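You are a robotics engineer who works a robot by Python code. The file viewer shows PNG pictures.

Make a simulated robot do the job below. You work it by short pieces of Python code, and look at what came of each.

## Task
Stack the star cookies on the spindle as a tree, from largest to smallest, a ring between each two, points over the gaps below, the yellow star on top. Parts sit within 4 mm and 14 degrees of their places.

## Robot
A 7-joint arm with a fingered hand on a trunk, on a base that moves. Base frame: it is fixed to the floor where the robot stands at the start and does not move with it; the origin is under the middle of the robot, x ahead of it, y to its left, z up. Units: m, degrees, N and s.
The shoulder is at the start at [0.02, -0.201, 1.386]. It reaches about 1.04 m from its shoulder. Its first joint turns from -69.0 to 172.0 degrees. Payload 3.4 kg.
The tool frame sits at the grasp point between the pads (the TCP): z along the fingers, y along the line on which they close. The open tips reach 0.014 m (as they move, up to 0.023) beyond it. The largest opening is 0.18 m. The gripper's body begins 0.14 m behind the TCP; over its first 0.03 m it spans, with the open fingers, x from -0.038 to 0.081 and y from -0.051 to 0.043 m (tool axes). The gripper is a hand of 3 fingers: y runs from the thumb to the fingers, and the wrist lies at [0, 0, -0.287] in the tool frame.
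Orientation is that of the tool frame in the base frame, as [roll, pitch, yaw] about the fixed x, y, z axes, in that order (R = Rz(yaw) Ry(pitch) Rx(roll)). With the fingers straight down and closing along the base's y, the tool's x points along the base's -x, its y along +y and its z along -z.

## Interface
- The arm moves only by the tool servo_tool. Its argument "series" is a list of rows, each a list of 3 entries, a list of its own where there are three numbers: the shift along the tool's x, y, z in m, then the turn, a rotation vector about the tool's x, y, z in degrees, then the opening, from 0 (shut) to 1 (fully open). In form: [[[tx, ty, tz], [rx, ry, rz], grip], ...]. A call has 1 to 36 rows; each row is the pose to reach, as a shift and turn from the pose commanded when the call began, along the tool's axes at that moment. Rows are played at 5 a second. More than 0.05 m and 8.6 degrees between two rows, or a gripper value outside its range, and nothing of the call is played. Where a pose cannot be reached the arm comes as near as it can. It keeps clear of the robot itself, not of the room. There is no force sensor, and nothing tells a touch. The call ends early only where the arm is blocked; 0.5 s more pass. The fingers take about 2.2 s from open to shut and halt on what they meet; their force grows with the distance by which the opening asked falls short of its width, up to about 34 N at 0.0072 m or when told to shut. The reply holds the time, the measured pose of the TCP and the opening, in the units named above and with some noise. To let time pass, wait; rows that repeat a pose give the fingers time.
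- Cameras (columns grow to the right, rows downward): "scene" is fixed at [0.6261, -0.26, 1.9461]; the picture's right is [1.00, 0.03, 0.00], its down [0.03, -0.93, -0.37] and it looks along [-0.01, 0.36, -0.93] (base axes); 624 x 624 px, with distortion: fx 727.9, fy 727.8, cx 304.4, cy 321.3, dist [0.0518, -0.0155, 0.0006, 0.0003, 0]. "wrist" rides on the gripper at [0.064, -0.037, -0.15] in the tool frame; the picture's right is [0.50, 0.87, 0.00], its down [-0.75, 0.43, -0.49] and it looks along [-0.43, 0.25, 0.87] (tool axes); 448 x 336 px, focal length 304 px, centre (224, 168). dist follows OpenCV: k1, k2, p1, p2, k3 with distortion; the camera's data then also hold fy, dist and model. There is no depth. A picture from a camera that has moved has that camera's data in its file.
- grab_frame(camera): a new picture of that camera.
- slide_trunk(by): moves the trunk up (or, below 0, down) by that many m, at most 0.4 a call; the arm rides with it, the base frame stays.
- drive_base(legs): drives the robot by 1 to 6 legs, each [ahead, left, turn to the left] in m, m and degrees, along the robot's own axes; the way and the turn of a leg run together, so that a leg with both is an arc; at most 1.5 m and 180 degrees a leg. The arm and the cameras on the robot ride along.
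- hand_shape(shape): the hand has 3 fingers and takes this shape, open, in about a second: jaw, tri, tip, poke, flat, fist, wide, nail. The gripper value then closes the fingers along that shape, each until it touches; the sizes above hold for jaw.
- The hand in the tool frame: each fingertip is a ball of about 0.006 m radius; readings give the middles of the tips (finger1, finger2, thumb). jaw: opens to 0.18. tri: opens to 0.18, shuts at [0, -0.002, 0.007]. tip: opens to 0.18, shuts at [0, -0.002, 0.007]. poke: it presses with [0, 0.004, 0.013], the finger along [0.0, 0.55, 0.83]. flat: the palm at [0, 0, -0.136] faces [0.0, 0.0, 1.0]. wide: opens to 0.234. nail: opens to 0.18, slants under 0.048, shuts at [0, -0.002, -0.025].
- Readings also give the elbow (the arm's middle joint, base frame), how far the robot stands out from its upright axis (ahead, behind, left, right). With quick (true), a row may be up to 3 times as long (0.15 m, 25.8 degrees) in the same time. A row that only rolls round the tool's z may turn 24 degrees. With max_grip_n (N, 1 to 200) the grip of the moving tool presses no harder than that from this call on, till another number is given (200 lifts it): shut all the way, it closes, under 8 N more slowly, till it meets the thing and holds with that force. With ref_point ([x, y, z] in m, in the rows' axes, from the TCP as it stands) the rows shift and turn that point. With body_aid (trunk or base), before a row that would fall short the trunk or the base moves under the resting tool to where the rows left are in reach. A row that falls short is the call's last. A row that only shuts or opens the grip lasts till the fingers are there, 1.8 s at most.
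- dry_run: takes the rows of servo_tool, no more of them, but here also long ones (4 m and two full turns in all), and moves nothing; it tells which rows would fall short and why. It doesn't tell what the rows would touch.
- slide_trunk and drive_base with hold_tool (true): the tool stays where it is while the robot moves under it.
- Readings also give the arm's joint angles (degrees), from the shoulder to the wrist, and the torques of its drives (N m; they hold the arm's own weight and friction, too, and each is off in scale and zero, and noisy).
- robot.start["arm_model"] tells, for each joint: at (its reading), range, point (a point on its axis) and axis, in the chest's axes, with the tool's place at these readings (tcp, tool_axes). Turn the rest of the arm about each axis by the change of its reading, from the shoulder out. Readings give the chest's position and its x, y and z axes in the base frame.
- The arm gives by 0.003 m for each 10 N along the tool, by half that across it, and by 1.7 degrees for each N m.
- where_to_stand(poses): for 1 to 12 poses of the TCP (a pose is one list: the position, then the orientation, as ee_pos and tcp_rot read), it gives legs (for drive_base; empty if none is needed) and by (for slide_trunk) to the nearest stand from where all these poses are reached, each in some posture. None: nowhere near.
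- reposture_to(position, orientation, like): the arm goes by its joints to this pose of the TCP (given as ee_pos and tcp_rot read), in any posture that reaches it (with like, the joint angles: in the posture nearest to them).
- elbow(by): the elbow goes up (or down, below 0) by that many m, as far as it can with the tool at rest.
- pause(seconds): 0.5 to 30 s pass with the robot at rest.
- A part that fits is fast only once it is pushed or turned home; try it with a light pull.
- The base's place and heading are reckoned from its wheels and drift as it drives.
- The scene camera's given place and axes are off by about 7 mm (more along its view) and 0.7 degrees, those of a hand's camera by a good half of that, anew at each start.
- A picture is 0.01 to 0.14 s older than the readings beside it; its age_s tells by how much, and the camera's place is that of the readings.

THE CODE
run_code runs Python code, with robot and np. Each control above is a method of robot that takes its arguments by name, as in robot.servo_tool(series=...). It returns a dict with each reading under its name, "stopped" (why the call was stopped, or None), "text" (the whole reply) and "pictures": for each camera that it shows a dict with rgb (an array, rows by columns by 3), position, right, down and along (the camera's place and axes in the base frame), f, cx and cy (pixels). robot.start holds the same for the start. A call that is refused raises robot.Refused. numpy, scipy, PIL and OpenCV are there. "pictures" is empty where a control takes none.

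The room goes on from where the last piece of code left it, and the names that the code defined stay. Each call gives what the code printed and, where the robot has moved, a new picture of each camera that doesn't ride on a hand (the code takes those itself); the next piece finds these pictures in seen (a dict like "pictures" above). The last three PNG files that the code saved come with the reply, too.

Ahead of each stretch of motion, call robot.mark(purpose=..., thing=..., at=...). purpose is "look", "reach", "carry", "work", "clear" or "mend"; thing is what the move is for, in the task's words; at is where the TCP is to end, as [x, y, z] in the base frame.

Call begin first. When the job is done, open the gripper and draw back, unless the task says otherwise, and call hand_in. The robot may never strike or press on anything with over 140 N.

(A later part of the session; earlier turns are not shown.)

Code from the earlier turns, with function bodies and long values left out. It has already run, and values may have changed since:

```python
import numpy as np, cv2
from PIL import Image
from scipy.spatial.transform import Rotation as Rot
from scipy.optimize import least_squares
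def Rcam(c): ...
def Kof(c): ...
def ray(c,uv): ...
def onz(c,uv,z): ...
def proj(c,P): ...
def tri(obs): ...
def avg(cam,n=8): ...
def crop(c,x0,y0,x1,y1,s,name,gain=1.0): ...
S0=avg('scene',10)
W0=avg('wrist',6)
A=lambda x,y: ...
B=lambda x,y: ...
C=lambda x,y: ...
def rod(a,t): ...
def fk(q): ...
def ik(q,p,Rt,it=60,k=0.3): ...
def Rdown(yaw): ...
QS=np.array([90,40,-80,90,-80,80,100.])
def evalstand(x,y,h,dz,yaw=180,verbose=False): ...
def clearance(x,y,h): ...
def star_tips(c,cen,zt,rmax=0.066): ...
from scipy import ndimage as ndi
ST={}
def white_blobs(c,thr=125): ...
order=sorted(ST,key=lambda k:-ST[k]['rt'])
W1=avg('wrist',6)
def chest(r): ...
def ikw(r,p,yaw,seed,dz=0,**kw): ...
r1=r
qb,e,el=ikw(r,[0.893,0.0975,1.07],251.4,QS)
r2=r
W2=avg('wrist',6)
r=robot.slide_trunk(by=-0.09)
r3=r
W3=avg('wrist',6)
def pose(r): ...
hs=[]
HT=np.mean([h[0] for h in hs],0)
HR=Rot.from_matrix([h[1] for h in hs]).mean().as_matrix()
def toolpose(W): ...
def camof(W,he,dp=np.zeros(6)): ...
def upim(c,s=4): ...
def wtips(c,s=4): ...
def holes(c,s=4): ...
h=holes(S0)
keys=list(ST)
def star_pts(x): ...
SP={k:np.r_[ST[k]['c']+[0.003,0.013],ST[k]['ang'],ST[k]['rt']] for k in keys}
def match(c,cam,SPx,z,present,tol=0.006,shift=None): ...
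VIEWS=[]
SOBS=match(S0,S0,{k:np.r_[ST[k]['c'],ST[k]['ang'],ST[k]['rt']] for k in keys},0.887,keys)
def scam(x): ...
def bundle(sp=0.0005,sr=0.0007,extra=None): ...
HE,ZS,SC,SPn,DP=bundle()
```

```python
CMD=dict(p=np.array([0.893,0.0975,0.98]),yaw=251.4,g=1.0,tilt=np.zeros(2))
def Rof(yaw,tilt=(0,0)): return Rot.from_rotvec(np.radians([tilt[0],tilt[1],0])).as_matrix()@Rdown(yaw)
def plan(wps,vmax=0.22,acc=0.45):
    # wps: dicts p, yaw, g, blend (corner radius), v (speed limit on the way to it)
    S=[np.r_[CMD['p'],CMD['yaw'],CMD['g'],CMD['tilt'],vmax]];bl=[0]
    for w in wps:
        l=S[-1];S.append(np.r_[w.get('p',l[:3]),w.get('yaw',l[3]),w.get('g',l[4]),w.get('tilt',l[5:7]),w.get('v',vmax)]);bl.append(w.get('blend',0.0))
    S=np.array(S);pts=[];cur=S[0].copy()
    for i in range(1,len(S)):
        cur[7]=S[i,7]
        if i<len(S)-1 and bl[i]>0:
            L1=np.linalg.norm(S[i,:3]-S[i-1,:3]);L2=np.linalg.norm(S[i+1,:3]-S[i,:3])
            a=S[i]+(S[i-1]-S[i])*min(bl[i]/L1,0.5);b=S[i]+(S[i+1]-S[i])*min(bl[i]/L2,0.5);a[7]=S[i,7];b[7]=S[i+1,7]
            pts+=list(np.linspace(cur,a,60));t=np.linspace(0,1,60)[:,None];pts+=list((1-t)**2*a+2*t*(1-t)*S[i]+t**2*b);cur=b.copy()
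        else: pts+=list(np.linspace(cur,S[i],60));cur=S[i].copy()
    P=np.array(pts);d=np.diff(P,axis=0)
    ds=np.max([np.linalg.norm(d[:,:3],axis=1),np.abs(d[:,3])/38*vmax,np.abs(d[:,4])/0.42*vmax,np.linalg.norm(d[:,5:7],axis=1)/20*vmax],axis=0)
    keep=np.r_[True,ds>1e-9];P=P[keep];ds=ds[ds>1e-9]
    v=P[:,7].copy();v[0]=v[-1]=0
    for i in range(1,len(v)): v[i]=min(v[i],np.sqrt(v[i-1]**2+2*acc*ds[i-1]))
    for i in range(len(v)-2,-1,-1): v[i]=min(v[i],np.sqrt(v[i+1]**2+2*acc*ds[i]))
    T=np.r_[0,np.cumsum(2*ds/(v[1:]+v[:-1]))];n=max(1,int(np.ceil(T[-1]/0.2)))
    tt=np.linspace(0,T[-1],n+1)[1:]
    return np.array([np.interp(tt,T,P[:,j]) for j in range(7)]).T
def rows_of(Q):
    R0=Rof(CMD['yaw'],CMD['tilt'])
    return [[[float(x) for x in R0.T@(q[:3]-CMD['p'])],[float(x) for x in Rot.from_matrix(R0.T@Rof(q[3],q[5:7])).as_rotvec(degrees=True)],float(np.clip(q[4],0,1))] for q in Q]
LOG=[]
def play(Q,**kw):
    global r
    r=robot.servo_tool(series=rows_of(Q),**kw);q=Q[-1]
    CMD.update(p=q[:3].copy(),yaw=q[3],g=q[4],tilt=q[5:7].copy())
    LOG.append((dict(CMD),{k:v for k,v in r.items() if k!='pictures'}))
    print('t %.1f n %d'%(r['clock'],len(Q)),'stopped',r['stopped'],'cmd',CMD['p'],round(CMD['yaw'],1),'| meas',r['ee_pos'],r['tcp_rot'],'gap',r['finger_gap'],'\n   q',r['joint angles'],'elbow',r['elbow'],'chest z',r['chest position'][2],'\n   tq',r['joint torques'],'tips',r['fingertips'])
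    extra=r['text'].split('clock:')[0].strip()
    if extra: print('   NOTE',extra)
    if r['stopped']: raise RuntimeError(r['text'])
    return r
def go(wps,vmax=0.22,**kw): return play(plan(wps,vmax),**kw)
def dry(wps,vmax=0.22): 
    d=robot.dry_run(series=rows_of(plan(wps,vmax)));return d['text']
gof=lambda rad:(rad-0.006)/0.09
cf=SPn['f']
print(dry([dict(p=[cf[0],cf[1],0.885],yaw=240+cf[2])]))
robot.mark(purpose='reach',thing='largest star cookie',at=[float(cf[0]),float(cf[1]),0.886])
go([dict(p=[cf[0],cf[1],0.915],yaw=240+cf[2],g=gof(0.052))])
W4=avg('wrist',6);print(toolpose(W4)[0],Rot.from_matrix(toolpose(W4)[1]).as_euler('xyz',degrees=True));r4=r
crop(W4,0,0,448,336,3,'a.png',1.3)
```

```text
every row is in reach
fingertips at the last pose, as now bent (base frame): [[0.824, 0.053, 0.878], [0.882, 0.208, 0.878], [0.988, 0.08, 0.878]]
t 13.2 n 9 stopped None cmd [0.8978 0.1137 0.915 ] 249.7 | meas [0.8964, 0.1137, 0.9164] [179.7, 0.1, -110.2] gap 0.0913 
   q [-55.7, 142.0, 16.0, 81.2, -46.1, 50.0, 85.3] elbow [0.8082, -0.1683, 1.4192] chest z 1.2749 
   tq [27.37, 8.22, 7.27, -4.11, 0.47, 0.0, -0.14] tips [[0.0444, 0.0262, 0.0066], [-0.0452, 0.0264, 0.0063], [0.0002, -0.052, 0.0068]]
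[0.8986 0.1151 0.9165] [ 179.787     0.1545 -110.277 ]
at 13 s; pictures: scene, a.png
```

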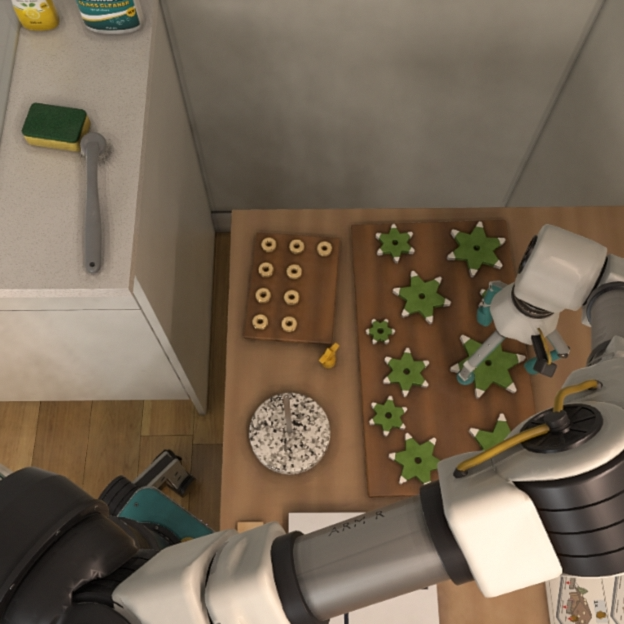

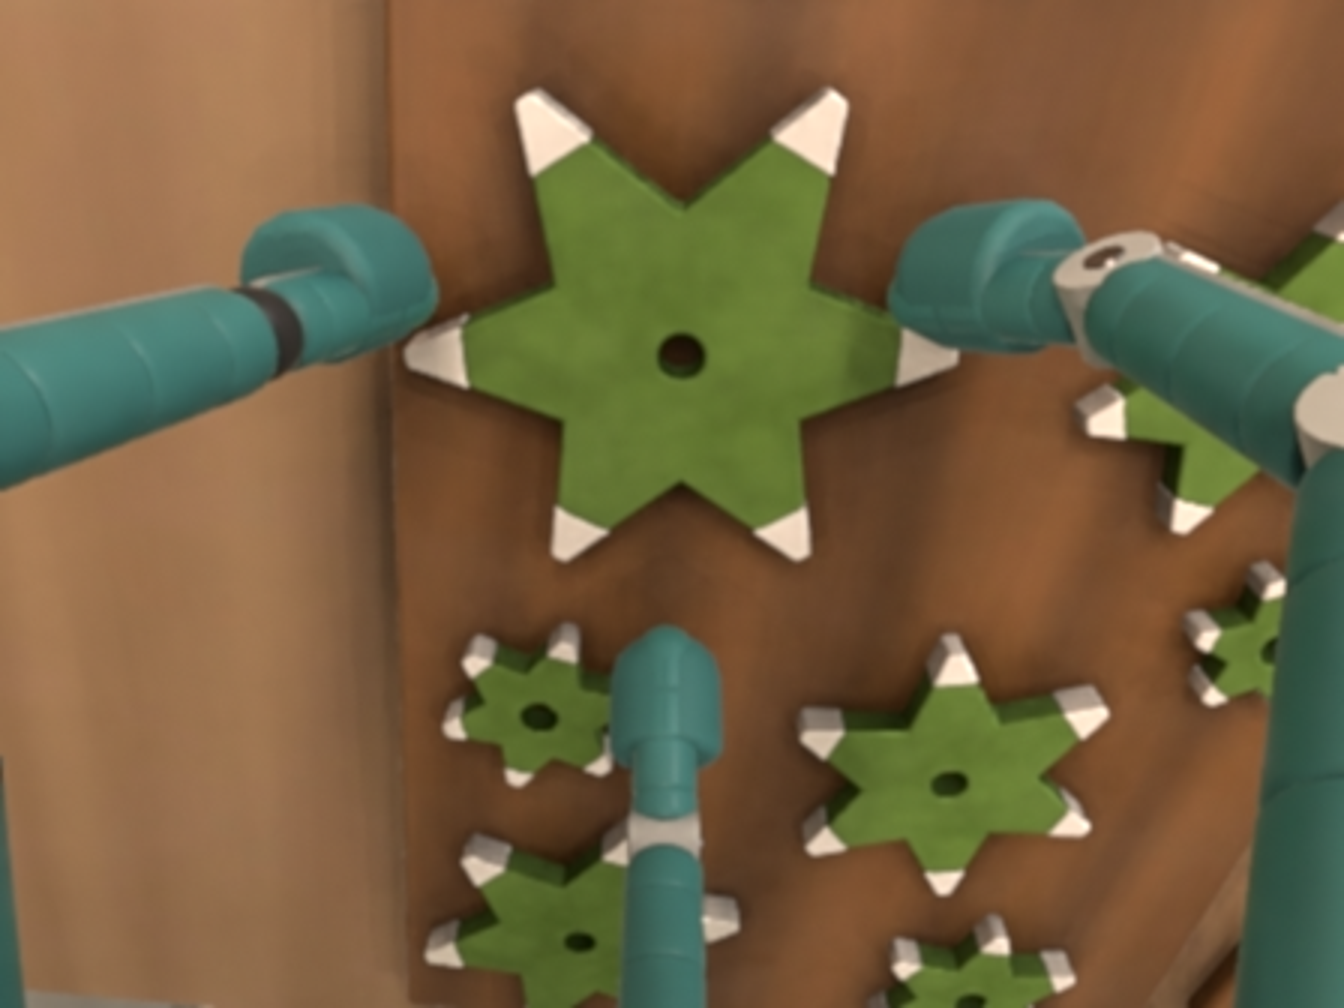

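```python
def toolcam(he):
    M=Rot.from_rotvec(he[3:6]).as_matrix()@HR
    return dict(position=HT+he[:3],right=M[0],down=M[1],along=M[2],f=304.*(1+he[6]),cx=223.5,cy=167.5)
def ballcirc(cam,P,rad=0.006,n=60):
    d=np.array(P)-cam['position'];L=np.linalg.norm(d);d/=L;a=np.cross(d,[0,0,1.]);a/=np.linalg.norm(a);b=np.cross(d,a)
    t=np.linspace(0,2*np.pi,n)[:,None];return proj(cam,np.array(P)+rad*(np.cos(t)*a+np.sin(t)*b))
def overlay(W,curves,box,s,gain=1.4):
    x0,y0,x1,y1=box
    a=cv2.resize(np.clip(W['rgb'][y0:y1,x0:x1]*gain,0,255).astype(np.uint8),None,fx=s,fy=s,interpolation=cv2.INTER_CUBIC).copy()
    for cv_,col in curves:
        pts=((np.array(cv_)-[x0,y0]+.5)*s-.5)
        if len(pts)==1: cv2.drawMarker(a,tuple(int(round(v)) for v in pts[0]),col,cv2.MARKER_CROSS,12,1)
        else: cv2.polylines(a,[np.round(pts*16).astype(np.int32)],False,col,1,cv2.LINE_AA,4)
    return a
tc0=toolcam(np.zeros(7))
ims=[]
for W,r_ in ((W3,r3),(W4,r4)):
    row=[]
    for P in r_['fingertips']:
        u=proj(tc0,P)[0].astype(int);x0=int(np.clip(u[0]-35,0,378));y0=int(np.clip(u[1]-35,0,266))
        row.append(overlay(W,[(ballcirc(tc0,P),(255,0,0))],(x0,y0,x0+70,y0+70),7))
    ims.append(np.hstack(row))
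Image.fromarray(np.vstack(ims)).save('a.png')
VIEWS.append(dict(W=W4,obs=match(W4,camof(W4,HE),SPn,ZS,keys)));SP=SPn
HE,ZS,SC,SPn,DP=bundle();print(HE,ZS);print(DP);print(SPn['f'])
crop(W4,255,190,380,305,10,'b.png',1.6)
```

```text
rms 0.18 rms 0.13 rms 0.15 rms 0.59 rms 0.12 
sd [0.004  0.0035 0.0039 0.0016 0.0033 0.0058 0.0019 0.0042]
[-0.0023  0.0033  0.     -0.0032  0.0071 -0.0062 -0.0003] 0.8826982487904336
[[ 0.0003  0.0001  0.0001 -0.0001 -0.0007  0.0002]
 [-0.0004 -0.0002 -0.0001 -0.0002  0.0002 -0.0005]
 [ 0.0007  0.0001  0.0006  0.0004  0.0003 -0.0003]
 [-0.0005  0.     -0.0005 -0.0002 -0.      0.0006]]
[0.8956 0.1123 9.4232 0.051 ]
at 13 s; pictures: a.png, b.png
```

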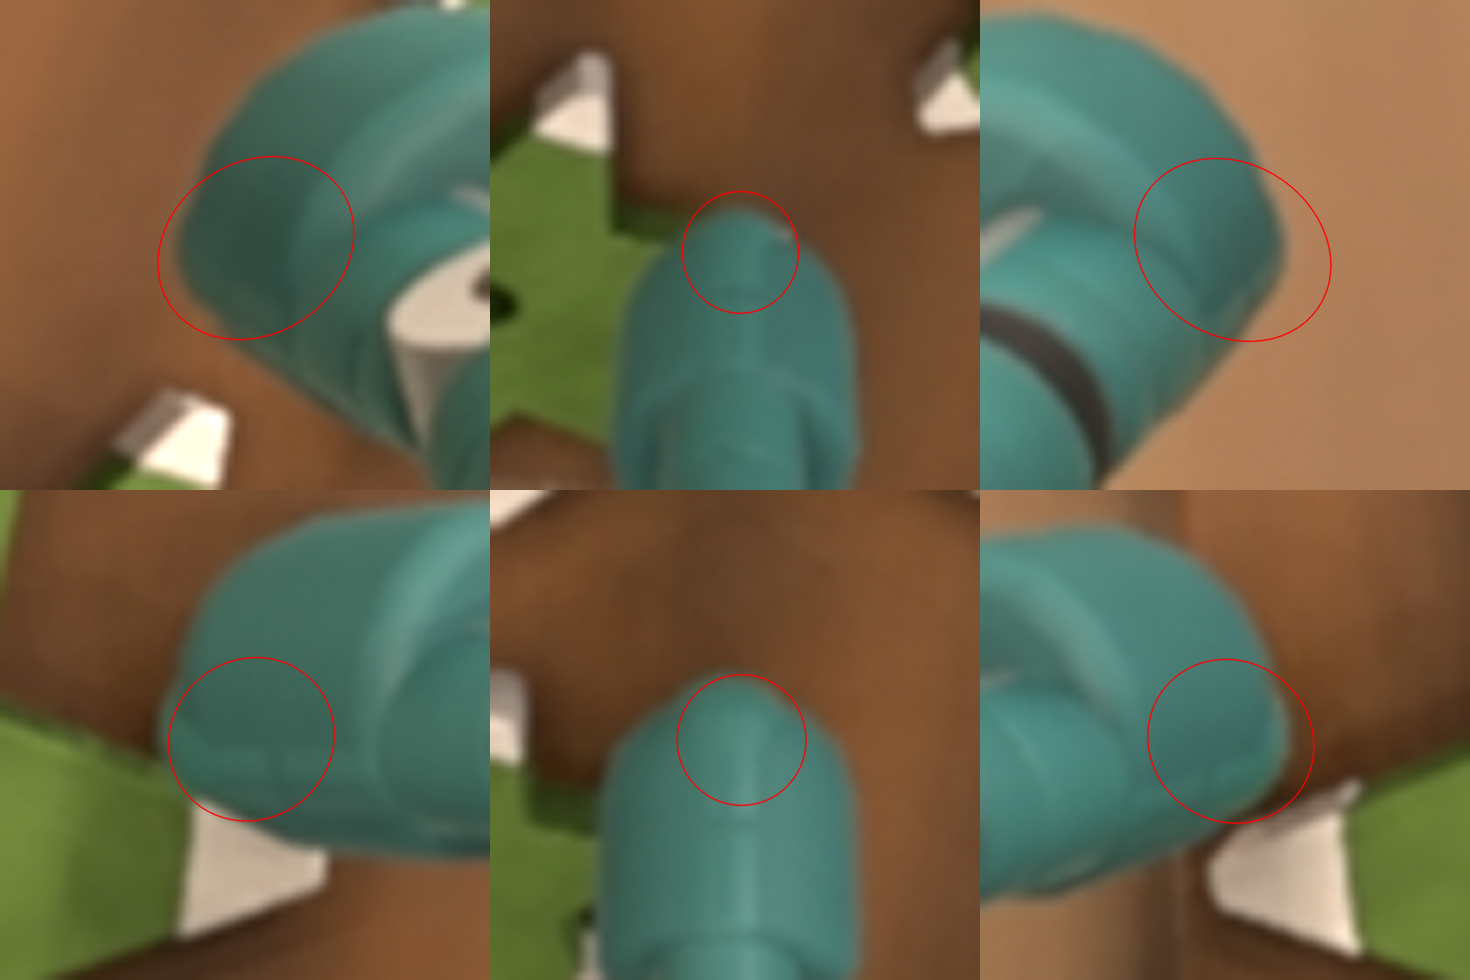

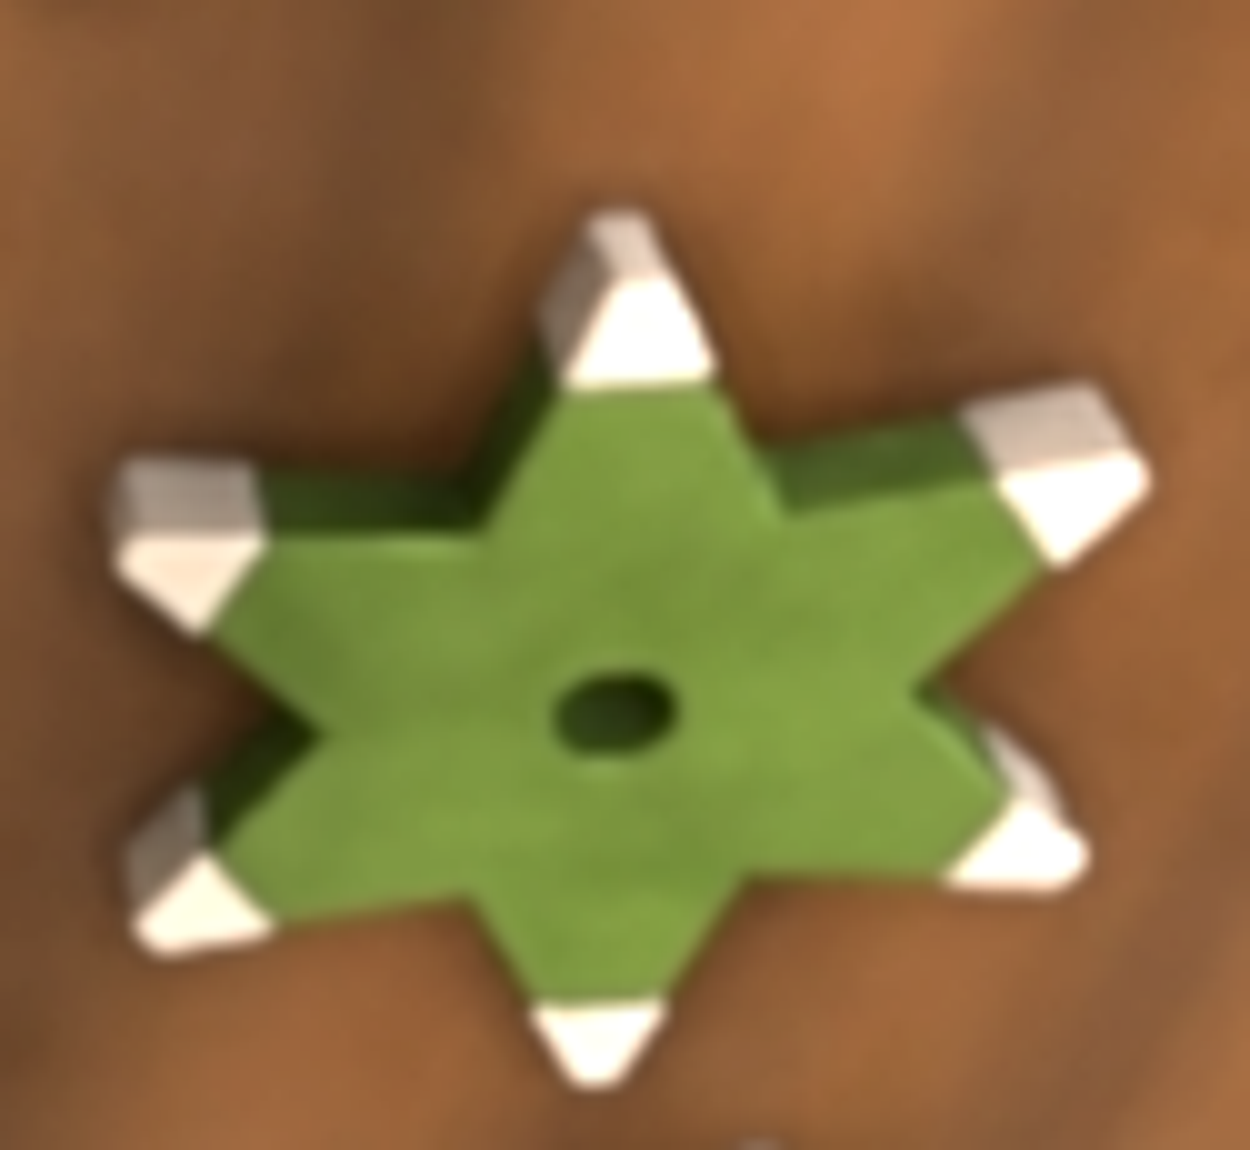

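```python
def tipres(he):
    tc=toolcam(he);o=[]
    for r_,(u2,um,v2,vm) in ((r3,(-0.6,-1.9,2.0,-2)),(r4,(-1.7,-2.5,-0.5,-1))):
        d=proj(tc,r_['fingertips'])-proj(tc0,r_['fingertips'])
        o+=[(d[1,0]-u2)/0.8,((d[0,0]+d[2,0])/2-um)/0.8,(d[1,1]-v2)/2,((d[0,1]+d[2,1])/2-vm)/2.5]
    return np.array(o)
HE,ZS,SC,SPn,DP=bundle(extra=tipres);print(HE,ZS);print(DP);print(SPn['f'],tipres(HE))
c4=camof(W4,HE,DP[3])
Z=lambda x,y,x0,y0,s:(x0+(x+.5)/s-.5,y0+(y+.5)/s-.5)
for a,b in (((263,537),(250,462)),((995,483),(960,410)),((790,518),(762,447)),((205,853),(197,785))):
    P=onz(c4,Z(*a,255,190,10),ZS)[0];hh=np.arange(0.005,0.015,0.0001);e=np.linalg.norm(proj(c4,[P-[0,0,h] for h in hh])-Z(*b,255,190,10),axis=1);print('thick',hh[e.argmin()],e.min())
print('hole d',2*np.sqrt(holes(W4)[:,2]/np.pi), holes(W4))
# star relative to the tool in this view
def fitstar(W,cam,k,x0,z,free_z=False):
    obs=match(W,cam,{k:x0},z,[k])
    def res(x): 
        P=np.c_[star_pts([x[0],x[1],x[2],x0[3]]),np.full(7,x[3] if free_z else z)];return (proj(cam,[P[j] for _,j,_ in obs])-np.array([o[2] for o in obs])).ravel()
    s=least_squares(res,[x0[0],x0[1],x0[2],z],x_scale=[1e-3,1e-3,1,1e-3],loss='soft_l1',f_scale=0.3);return s.x,len(obs),np.sqrt((s.fun**2).mean())
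print(fitstar(W4,camof(W4,HE),'f',SPn['f'],ZS)[0],toolpose(W4)[0])
```

```text
rms 0.17 rms 0.13 rms 0.15 rms 0.59 rms 0.12 
sd [0.001  0.0007 0.002  0.0016 0.0024 0.0035 0.0019 0.0023]
[-0.0005  0.0029  0.0017 -0.0034  0.0071 -0.0053 -0.0003] 0.8810787759524203
[[ 0.0006  0.      0.0001 -0.0001 -0.0009  0.0001]
 [-0.0006 -0.0001 -0.0001 -0.0002  0.0003 -0.0005]
 [ 0.0005  0.0001  0.0006  0.0003  0.0003 -0.0003]
 [-0.0006  0.     -0.0005 -0.0002  0.      0.0006]]
[0.8953 0.1105 9.469  0.051 ] [ 0.1073 -0.719  -0.5057 -0.1231  0.7477  0.1056  0.4279 -0.1982]
thick 0.00870000000000001 0.40369803161543083
thick 0.008400000000000008 0.3598071008674839
thick 0.00820000000000001 0.32606145532329145
thick 0.007400000000000006 0.4315045292765884
hole d [16.1313 10.8157 10.3456  8.561 ] [[226.7631 118.1102 204.375 ]
 [179.3777 238.6561  91.875 ]
 [316.1538 260.8886  84.0625]
 [192.8641 313.6475  57.5625]]
[0.8958 0.1106 9.3883 0.8811] [0.8986 0.1151 0.9165]
at 13 s; pictures: none, as the robot has not moved
```

```python
def rel_star(W,k,free=True):
    # star centre, in the tool frame, from its known size
    cam=camof(W,HE);x,n,rms=fitstar(W,cam,k,SPn[k],ZS,free);p,R=toolpose(W)
    t=R.T@(np.array([x[0],x[1],x[3]])-p);print('star',k,'world',x,'tool frame',t,'n',n,'rms %.2f'%rms,'tool',p,Rot.from_matrix(R).as_euler('xyz',degrees=True));return t
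rel_star(W4,'f')
go([dict(p=[0.8950,0.1092,0.897],yaw=249.5,g=gof(0.049),blend=0.006),dict(p=[0.8950,0.1092,0.8835],v=0.03)])
W5=avg('wrist',6);r5=r
rel_star(W5,'f')
crop(W5,0,0,448,336,3,'a.png',1.3)
```

```text
star f world [0.8958 0.1105 9.3848 0.8813] tool frame [0.0053 0.0009 0.0351] n 7 rms 0.83 tool [0.8986 0.1151 0.9165] [ 179.787     0.1545 -110.277 ]
t 14.4 n 4 stopped None cmd [0.895  0.1092 0.8835] 249.5 | meas [0.8949, 0.1092, 0.8843] [179.8, 0.1, -110.2] gap 0.0852 
   q [-58.9, 142.2, 15.6, 81.2, -46.4, 46.6, 85.5] elbow [0.8131, -0.1566, 1.4023] chest z 1.275 
   tq [26.27, 7.61, 6.38, -3.93, 0.41, -0.07, -0.14] tips [[0.0416, 0.024, 0.0076], [-0.0409, 0.0236, 0.0071], [0.0001, -0.0484, 0.0068]]
star f world [0.8962 0.1102 9.4626 0.88  ] tool frame [0.0002 0.0001 0.0035] n 7 rms 0.58 tool [0.8964 0.1103 0.8834] [ 179.8064    0.0643 -110.2578]
at 14 s; pictures: scene, a.png
```

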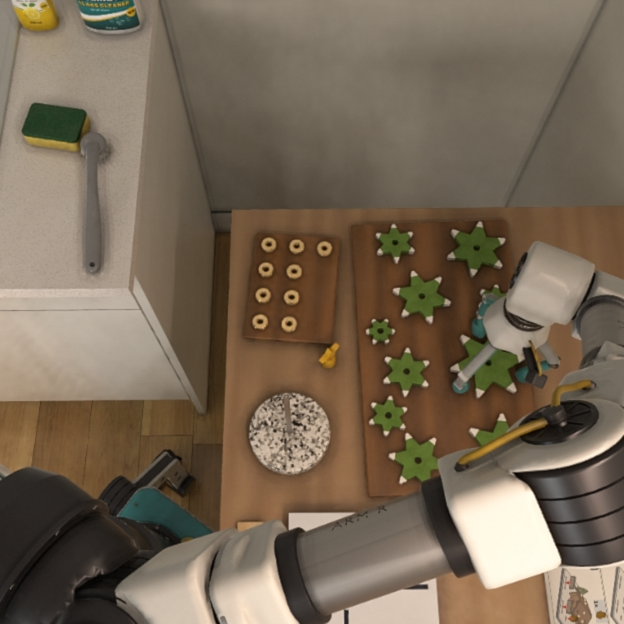

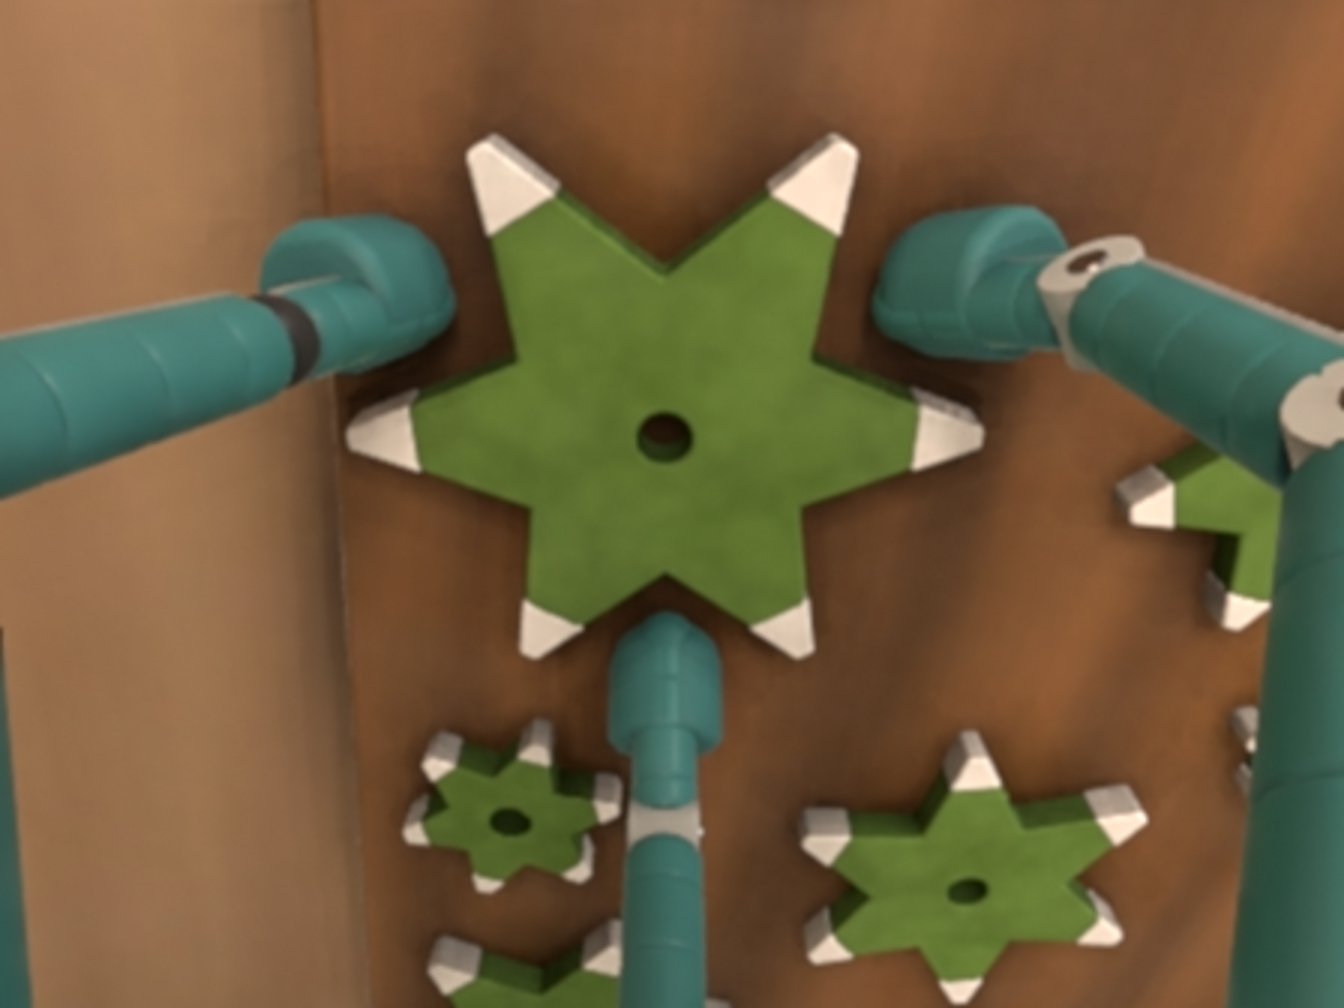

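```python
go([dict(p=[0.8950,0.1092,0.8810],v=0.02)])
W6=avg('wrist',6);r6=r
rel_star(W6,'f')
def shift(Wa,Wb,box):
    x0,y0,x1,y1=box;a=Wa['rgb'][y0:y1,x0:x1].mean(2).astype(np.float32);b=Wb['rgb'][y0:y1,x0:x1].mean(2).astype(np.float32)
    M=np.eye(2,3,dtype=np.float32);_,M=cv2.findTransformECC(a,b,M,cv2.MOTION_TRANSLATION);return M[:,2]
for n,b in (('thumb',(92,76,140,115)),('f1',(300,75,370,112)),('f2',(207,222,237,280)),('hole',(200,125,245,170))): print(n,shift(W5,W6,b))
crop(W6,0,0,448,336,3,'a.png',1.3)
```

```text
t 15.2 n 1 stopped None cmd [0.895  0.1092 0.881 ] 249.5 | meas [0.895, 0.1094, 0.8844] [179.7, 0.1, -110.2] gap 0.0849 
   q [-59.1, 142.1, 15.7, 80.8, -46.2, 46.9, 85.2] elbow [0.8161, -0.1579, 1.402] chest z 1.2749 
   tq [22.81, 6.59, 5.2, -3.12, 0.29, -0.11, -0.2] tips [[0.0416, 0.024, 0.0076], [-0.0409, 0.0236, 0.0071], [0.0001, -0.0484, 0.0068]]
star f world [0.8963 0.1102 9.4208 0.8801] tool frame [0.0004 0.0001 0.0035] n 7 rms 0.66 tool [0.8965 0.1105 0.8836] [ 179.6898    0.0062 -110.2985]
thumb [-0.2173  0.0669]
f1 [-0.2737 -0.2501]
f2 [ 0.2201 -0.7439]
hole [ 0.1861 -0.3615]
at 15 s; pictures: scene, a.png
```

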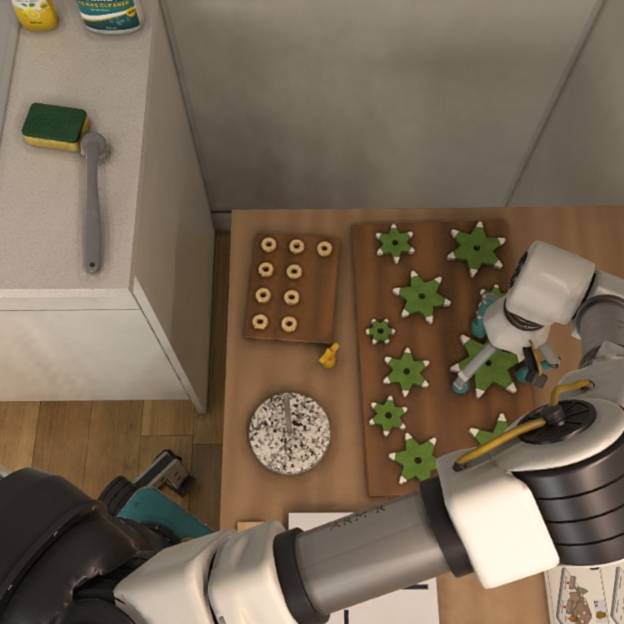

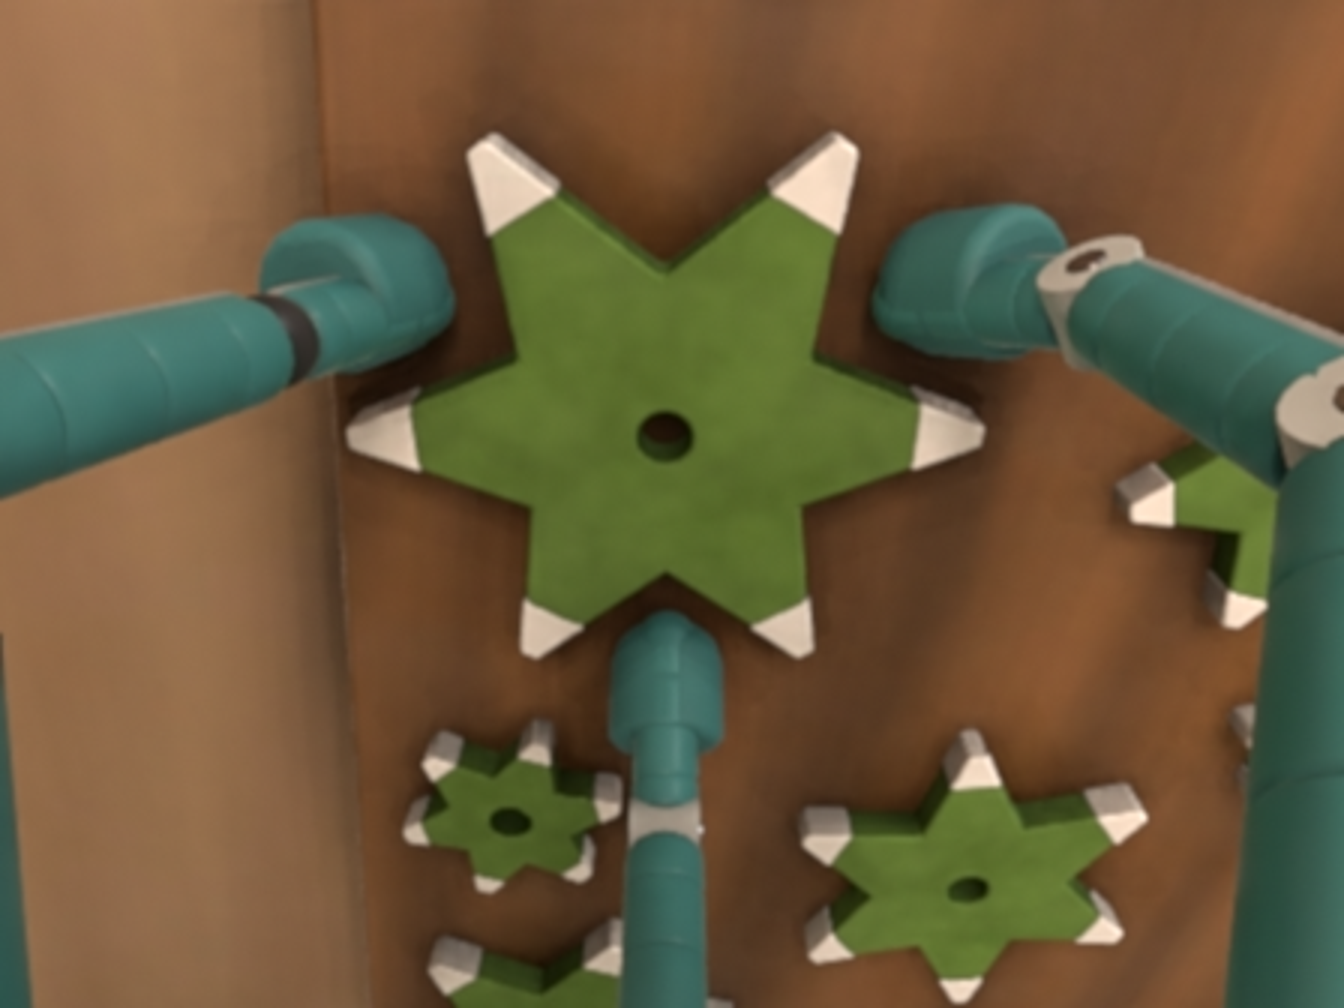

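```python
def rowsQ(p,yaw,gs,tilt=None): return np.array([np.r_[p,yaw,g,CMD['tilt'] if tilt is None else tilt] for g in gs])
play(rowsQ([0.8950,0.1092,0.8842],249.5,[gof(0.047),gof(0.042),0.0]),max_grip_n=8)
W7=avg('wrist',6);r7=r
rel_star(W7,'f')
crop(W7,0,0,448,336,3,'a.png',1.3)
```

```text
t 16.7 n 3 stopped None cmd [0.895  0.1092 0.8842] 249.5 | meas [0.8946, 0.108, 0.8848] [179.7, 0.1, -110.2] gap 0.0597 
   q [-58.7, 142.0, 15.5, 81.5, -46.5, 46.6, 85.5] elbow [0.8131, -0.1589, 1.4047] chest z 1.2751 
   tq [26.69, 6.68, 6.47, -4.17, 0.37, 0.08, -0.19] tips [[0.031, 0.0174, 0.0067], [-0.0305, 0.0179, 0.0065], [0.0006, -0.036, 0.0072]]
star f world [0.8948 0.1092 9.083  0.8809] tool frame [ 0.001  -0.0004  0.0026] n 6 rms 0.77 tool [0.8947 0.1103 0.8834] [ 179.6488    0.13   -110.2278]
at 17 s; pictures: scene, a.png
```

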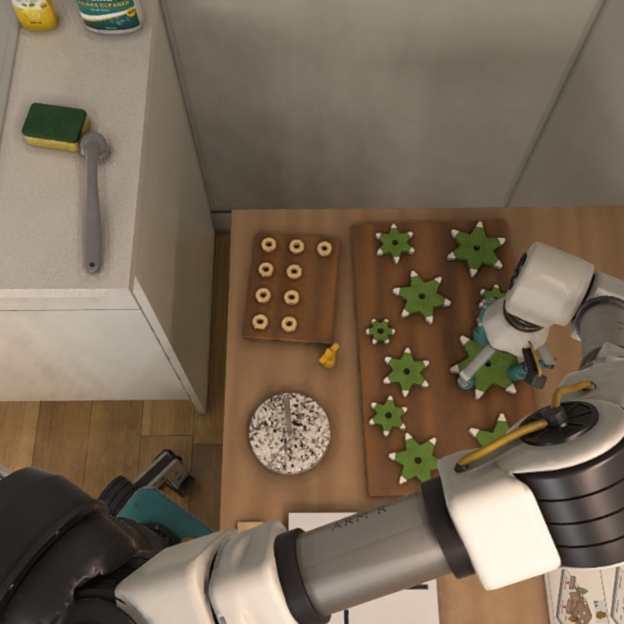

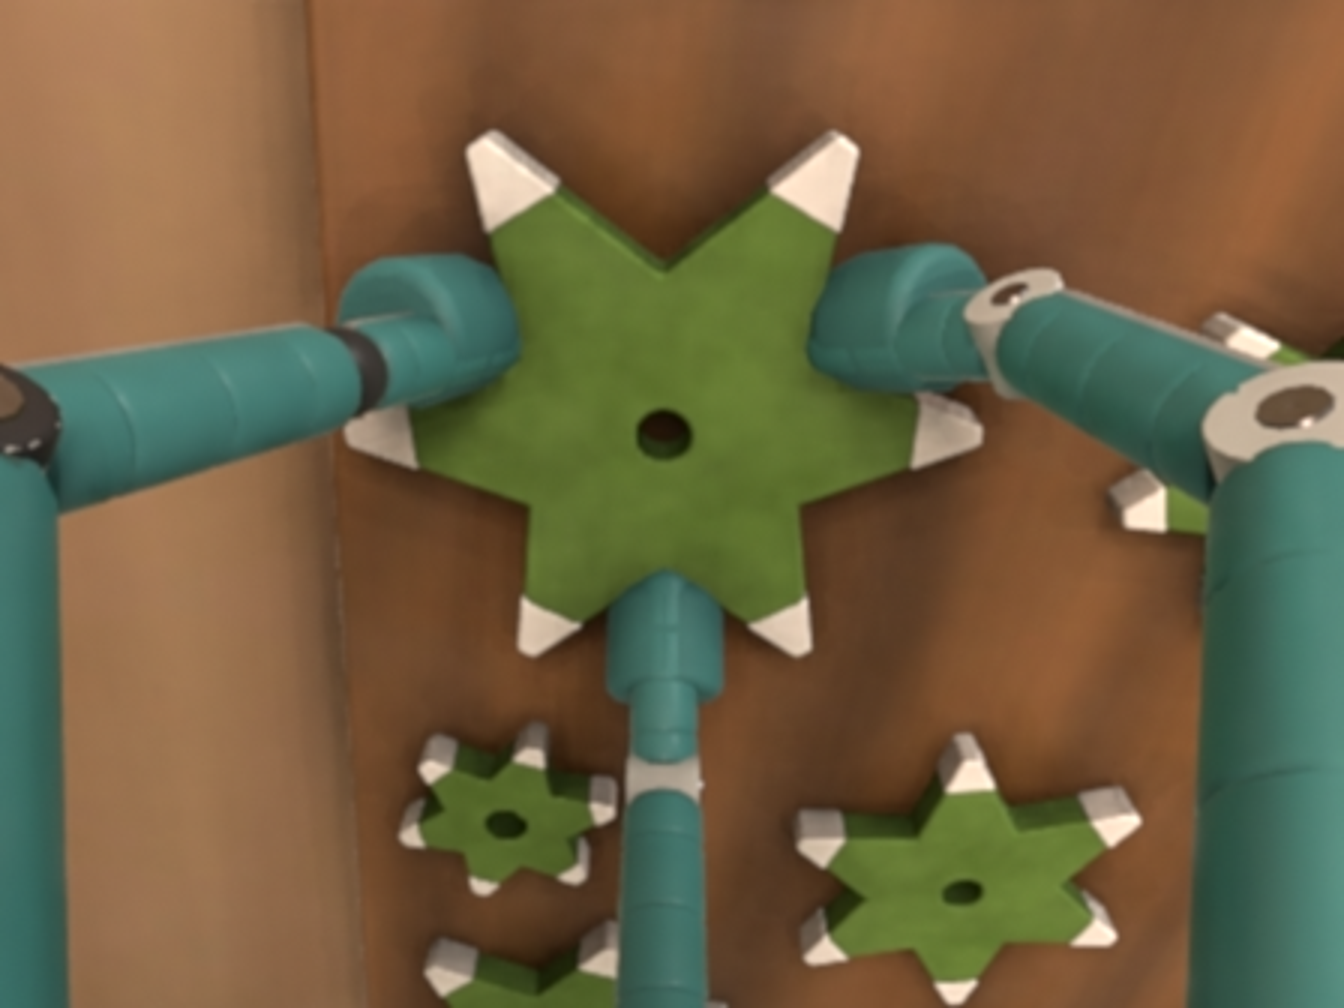

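```python
SCAM=scam(SC)
for z in (0.875,0.88,0.885,0.89):
    b=onz(SCAM,Z(436,905,235,320,8),z)[0];hh=np.arange(0.1,0.3,0.001);e=np.linalg.norm(proj(SCAM,[b+[0,0,h] for h in hh])-Z(412,610,235,320,8),axis=1);print(b,'len',hh[e.argmin()],e.min())
qn=np.array(r['joint angles']);c,Rc=chest(r)
def path_check(qa,qb):
    P=np.array([Rc@fk(qa+(qb-qa)*s)[0]+c for s in np.linspace(0,1,21)]);Zs=np.array([(Rc@fk(qa+(qb-qa)*s)[1])[2,2] for s in np.linspace(0,1,21)])
    a,b=P[0],P[-1];t=np.clip((P-a)@(b-a)/max((b-a)@(b-a),1e-9),0,1);dev=np.linalg.norm(P-a-t[:,None]*(b-a),axis=1).max()
    return 'dev %.3f sink %.3f tilt %.0f'%(dev,min(a[2],b[2])-P[:,2].min(),np.degrees(np.arccos(-Zs.max())))
for V in ([0.88,0.0,1.15],[0.86,-0.06,1.15],[0.84,-0.10,1.15],[0.80,-0.12,1.15],[0.84,-0.15,1.15]):
    qa=qn.copy()
    for s in np.linspace(0,1,8)[1:]: qa,e,el=ikw(r,CMD['p']+(np.array(V)-CMD['p'])*s,250+15*s,qa,k=0.05,it=20)
    print(V,qa.round(0),round(e,4),el.round(2))
    for T in ([0.67,-0.07,1.15],[0.72,-0.08,1.15]):
        for seed in ([90,60,-90,120,-80,90,110],[120,60,-100,120,-60,90,110],[150,60,-120,120,-40,70,110]):
            qb,e,el=ikw(r,T,270,np.array(seed,float),k=0.0,it=30);print('    ',T,qb.round(0),round(e,4),el.round(2),path_check(qa,qb))
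```

```text
[0.5916 0.0017 0.875 ] len 0.1950000000000001 1.1162849964241677
[0.5918 0.0005 0.88  ] len 0.1940000000000001 1.1180819871671144
[ 0.5919 -0.0007  0.885 ] len 0.1940000000000001 1.117037170154519
[ 0.5921 -0.0019  0.89  ] len 0.1930000000000001 1.1154875349665005
[0.88, 0.0, 1.15] [-20. 126.  15.  93. -57.  80.  72.] 0.0 [ 0.78 -0.34  1.48]
     [0.67, -0.07, 1.15] [108.  75. -80. 128. -69. 108. 113.] 0.0 [ 0.83 -0.37  1.32] dev 0.093 sink 0.025 tilt 17
     [0.67, -0.07, 1.15] [ 127.   76. -101.  128.  -68.  103.  111.] 0.0 [ 0.82 -0.38  1.34] dev 0.101 sink 0.030 tilt 20
     [0.67, -0.07, 1.15] [ 154.   73. -131.  129.  -65.   96.  107.] 0.0 [ 0.81 -0.4   1.39] dev 0.107 sink 0.039 tilt 25
     [0.72, -0.08, 1.15] [107.  80. -80. 123. -73. 110. 102.] 0.0 [ 0.82 -0.4   1.31] dev 0.101 sink 0.026 tilt 14
     [0.72, -0.08, 1.15] [ 127.   81. -101.  123.  -72.  107.  101.] 0.0 [ 0.82 -0.4   1.33] dev 0.111 sink 0.033 tilt 17
     [0.72, -0.08, 1.15] [ 155.   78. -132.  123.  -69.  101.   99.] 0.0 [ 0.81 -0.42  1.36] dev 0.121 sink 0.044 tilt 22
[0.86, -0.06, 1.15] [ -5. 121.   4. 102. -60.  82.  73.] 0.0 [ 0.77 -0.4   1.47]
     [0.67, -0.07, 1.15] [108.  75. -80. 128. -69. 108. 113.] 0.0 [ 0.83 -0.37  1.32] dev 0.054 sink 0.028 tilt 16
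     [0.67, -0.07, 1.15] [ 127.   76. -101.  128.  -68.  103.  111.] 0.0 [ 0.82 -0.38  1.34] dev 0.058 sink 0.033 tilt 19
     [0.67, -0.07, 1.15] [ 154.   73. -131.  129.  -65.   96.  107.] 0.0 [ 0.81 -0.4   1.39] dev 0.059 sink 0.041 tilt 24
     [0.72, -0.08, 1.15] [107.  80. -80. 123. -73. 110. 102.] 0.0 [ 0.82 -0.4   1.31] dev 0.063 sink 0.028 tilt 13
     [0.72, -0.08, 1.15] [ 127.   81. -101.  123.  -72.  107.  101.] 0.0 [ 0.82 -0.4   1.33] dev 0.068 sink 0.034 tilt 16
     [0.72, -0.08, 1.15] [ 155.   78. -132.  123.  -69.  101.   99.] 0.0 [ 0.81 -0.42  1.36] dev 0.072 sink 0.045 tilt 20
[0.84, -0.1, 1.15] [  9. 119.  -6. 108. -62.  84.  74.] 0.0 [ 0.75 -0.45  1.46]
     [0.67, -0.07, 1.15] [108.  75. -80. 128. -69. 108. 113.] 0.0 [ 0.83 -0.37  1.32] dev 0.038 sink 0.030 tilt 15
     [0.67, -0.07, 1.15] [ 127.   76. -101.  128.  -68.  103.  111.] 0.0 [ 0.82 -0.38  1.34] dev 0.040 sink 0.034 tilt 18
     [0.67, -0.07, 1.15] [ 154.   73. -131.  129.  -65.   96.  107.] 0.0 [ 0.81 -0.4   1.39] dev 0.042 sink 0.041 tilt 22
     [0.72, -0.08, 1.15] [107.  80. -80. 123. -73. 110. 102.] 0.0 [ 0.82 -0.4   1.31] dev 0.044 sink 0.029 tilt 12
     [0.72, -0.08, 1.15] [ 127.   81. -101.  123.  -72.  107.  101.] 0.0 [ 0.82 -0.4   1.33] dev 0.048 sink 0.035 tilt 15
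     [0.72, -0.08, 1.15] [ 155.   78. -132.  123.  -69.  101.   99.] 0.0 [ 0.81 -0.42  1.36] dev 0.050 sink 0.045 tilt 19
[0.8, -0.12, 1.15] [ 18. 119. -12. 116. -62.  84.  78.] 0.0 [ 0.73 -0.47  1.46]
     [0.67, -0.07, 1.15] [108.  75. -80. 128. -69. 108. 113.] 0.0 [ 0.83 -0.37  1.32] dev 0.033 sink 0.028 tilt 14
     [0.67, -0.07, 1.15] [ 127.   76. -101.  128.  -68.  103.  111.] 0.0 [ 0.82 -0.38  1.34] dev 0.034 sink 0.032 tilt 17
     [0.67, -0.07, 1.15] [ 154.   73. -131.  129.  -65.   96.  107.] 0.0 [ 0.81 -0.4   1.39] dev 0.038 sink 0.038 tilt 22
     [0.72, -0.08, 1.15] [107.  80. -80. 123. -73. 110. 102.] 0.0 [ 0.82 -0.4   1.31] dev 0.036 sink 0.028 tilt 11
     [0.72, -0.08, 1.15] [ 127.   81. -101.  123.  -72.  107.  101.] 0.0 [ 0.82 -0.4   1.33] dev 0.040 sink 0.034 tilt 14
     [0.72, -0.08, 1.15] [ 155.   78. -132.  123.  -69.  101.   99.] 0.0 [ 0.81 -0.42  1.36] dev 0.044 sink 0.042 tilt 19
[0.84, -0.15, 1.15] [ 24. 120. -21. 111. -63.  85.  70.] 0.0 [ 0.72 -0.49  1.45]
     [0.67, -0.07, 1.15] [108.  75. -80. 128. -69. 108. 113.] 0.0 [ 0.83 -0.37  1.32] dev 0.035 sink 0.033 tilt 14
     [0.67, -0.07, 1.15] [ 127.   76. -101.  128.  -68.  103.  111.] 0.0 [ 0.82 -0.38  1.34] dev 0.038 sink 0.038 tilt 17
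     [0.67, -0.07, 1.15] [ 154.   73. -131.  129.  -65.   96.  107.] 0.0 [ 0.81 -0.4   1.39] dev 0.046 sink 0.046 tilt 22
     [0.72, -0.08, 1.15] [107.  80. -80. 123. -73. 110. 102.] 0.0 [ 0.82 -0.4   1.31] dev 0.038 sink 0.033 tilt 12
     [0.72, -0.08, 1.15] [ 127.   81. -101.  123.  -72.  107.  101.] 0.0 [ 0.82 -0.4   1.33] dev 0.043 sink 0.039 tilt 15
     [0.72, -0.08, 1.15] [ 155.   78. -132.  123.  -69.  101.   99.] 0.0 [ 0.81 -0.42  1.36] dev 0.050 sink 0.049 tilt 19
at 17 s; pictures: none, as the robot has not moved
```

```python
robot.mark(purpose='carry',thing='largest star cookie',at=[0.592,0.0,0.95])
go([dict(p=CMD['p']+[0,0,0.02],v=0.05,blend=0.005),dict(p=CMD['p']+[0,0,0.08],blend=0.04),dict(p=[0.84,-0.05,1.15],yaw=268)])
W8=avg('wrist',6);r8=r
crop(W8,0,0,448,336,3,'a.png',1.3)
print(holes(W7),holes(W8))
```

```text
t 19.6 n 11 stopped None cmd [ 0.84 -0.05  1.15] 268.0 | meas [0.8378, -0.0508, 1.15] [180.0, 0.0, -92.3] gap 0.0599 
   q [-5.6, 123.6, 6.2, 105.2, -58.1, 80.2, 74.6] elbow [0.7576, -0.3946, 1.4816] chest z 1.2733 
   tq [14.0, 18.59, 11.23, -4.37, 0.69, 0.12, -0.21] tips [[0.031, 0.0174, 0.0067], [-0.0305, 0.0179, 0.0065], [0.0007, -0.0352, 0.0066]]
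[[220.9658 144.4007 259.75  ]
 [168.2615 274.4812 103.25  ]
 [320.5676 297.0293  91.4375]] [[168.0271  59.6777 709.8125]
 [221.1139 144.4052 273.75  ]
 [106.3758 186.3553  19.875 ]
 [103.3505 229.451   12.75  ]
 [169.6405 258.1949  12.0625]]
at 20 s; pictures: scene, a.png
```

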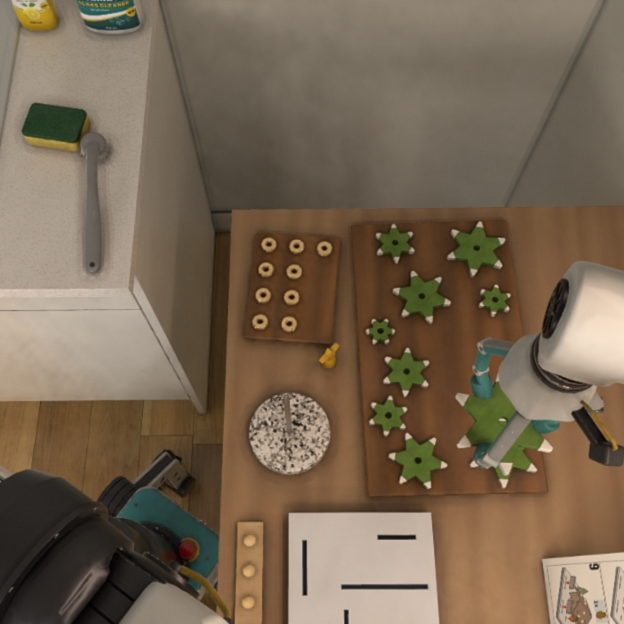

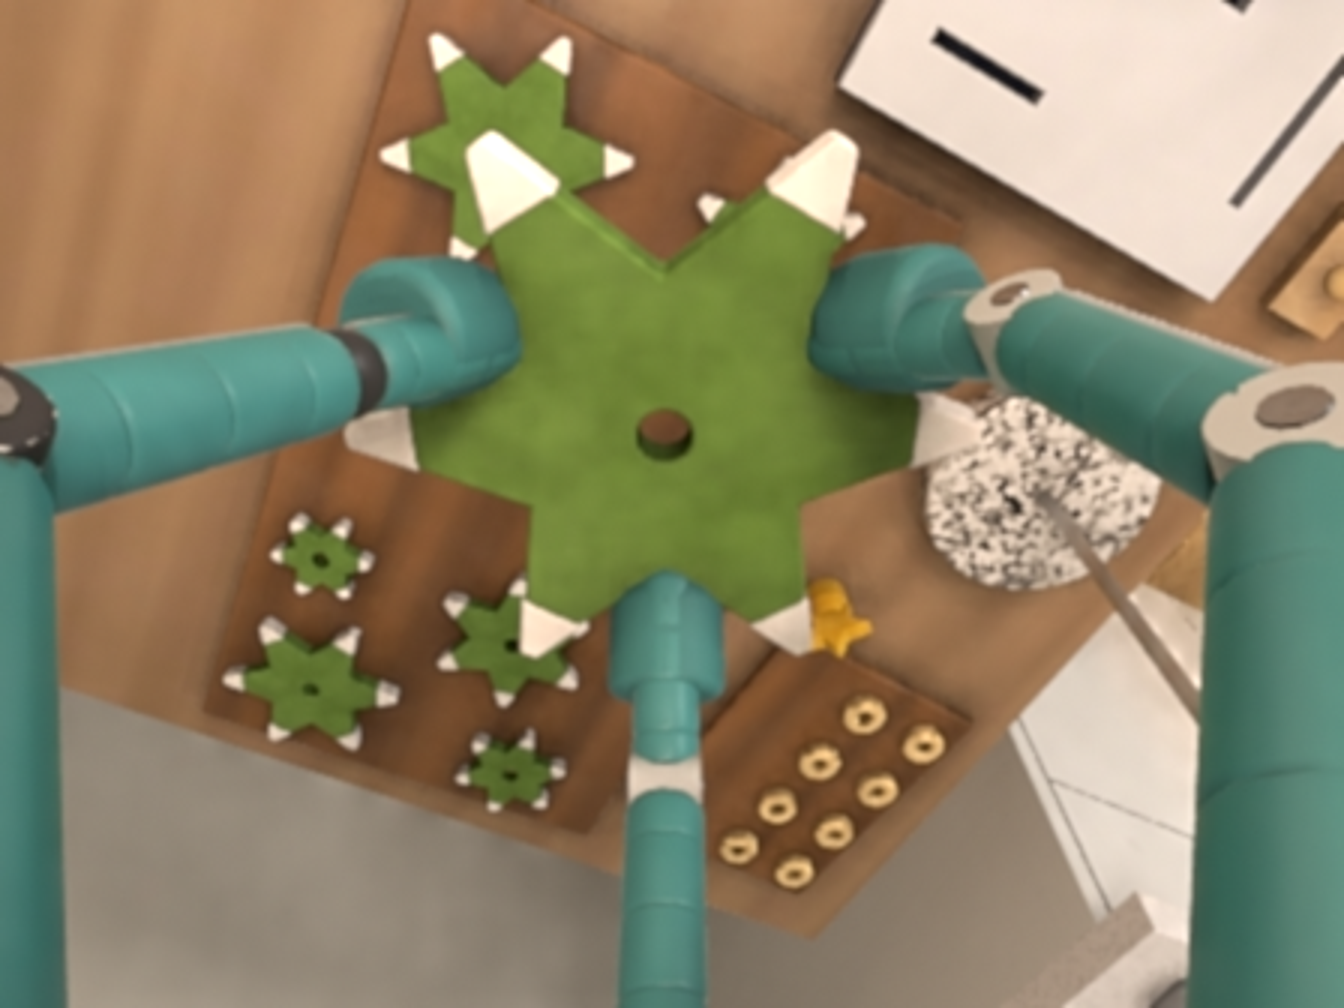

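```python
def camat(p,yaw,he=None):
    he=HE if he is None else he
    R=Rdown(yaw);M=Rot.from_rotvec(he[3:6]).as_matrix()@HR@R.T
    return dict(position=np.array(p)+R@(HT+he[:3]),right=M[0],down=M[1],along=M[2],f=304.,cx=223.5,cy=167.5)
T=[0.685,-0.025,1.125]
print(proj(camat(T,270),[[0.592,0,1.08],[0.592,0,0.885]]))
qa=np.array(r['joint angles']);c,Rc=chest(r)
qb,e,el=ikw(r,T,270,np.array([105,66,-85,127,-72,100,115.]),k=0.0,it=30);print(qb,e,el,path_check(qa,qb))
r=robot.reposture_to(position=T,orientation=[180,0,-90],like=[float(x) for x in qb])
print(r['text']);r9=r
CMD.update(p=np.array(T),yaw=270.0)
W9=avg('wrist',6);crop(W9,0,0,448,336,3,'a.png',1.3);print(holes(W9))
```

```text
[[310.0302 201.8076]
 [274.4176 116.061 ]]
[106.667   70.1508 -84.4758 122.9098 -74.3577 103.7444 111.0056] 2.689340686178285e-16 [ 0.8411 -0.3325  1.3193] dev 0.071 sink 0.027 tilt 17
Traceback (most recent call last):
  File "code22", line 10, in <module>
    r=robot.reposture_to(position=T,orientation=[180,0,-90],like=[float(x) for x in qb])
Refused: it found no way there; nothing moved
at 20 s; pictures: scene
```

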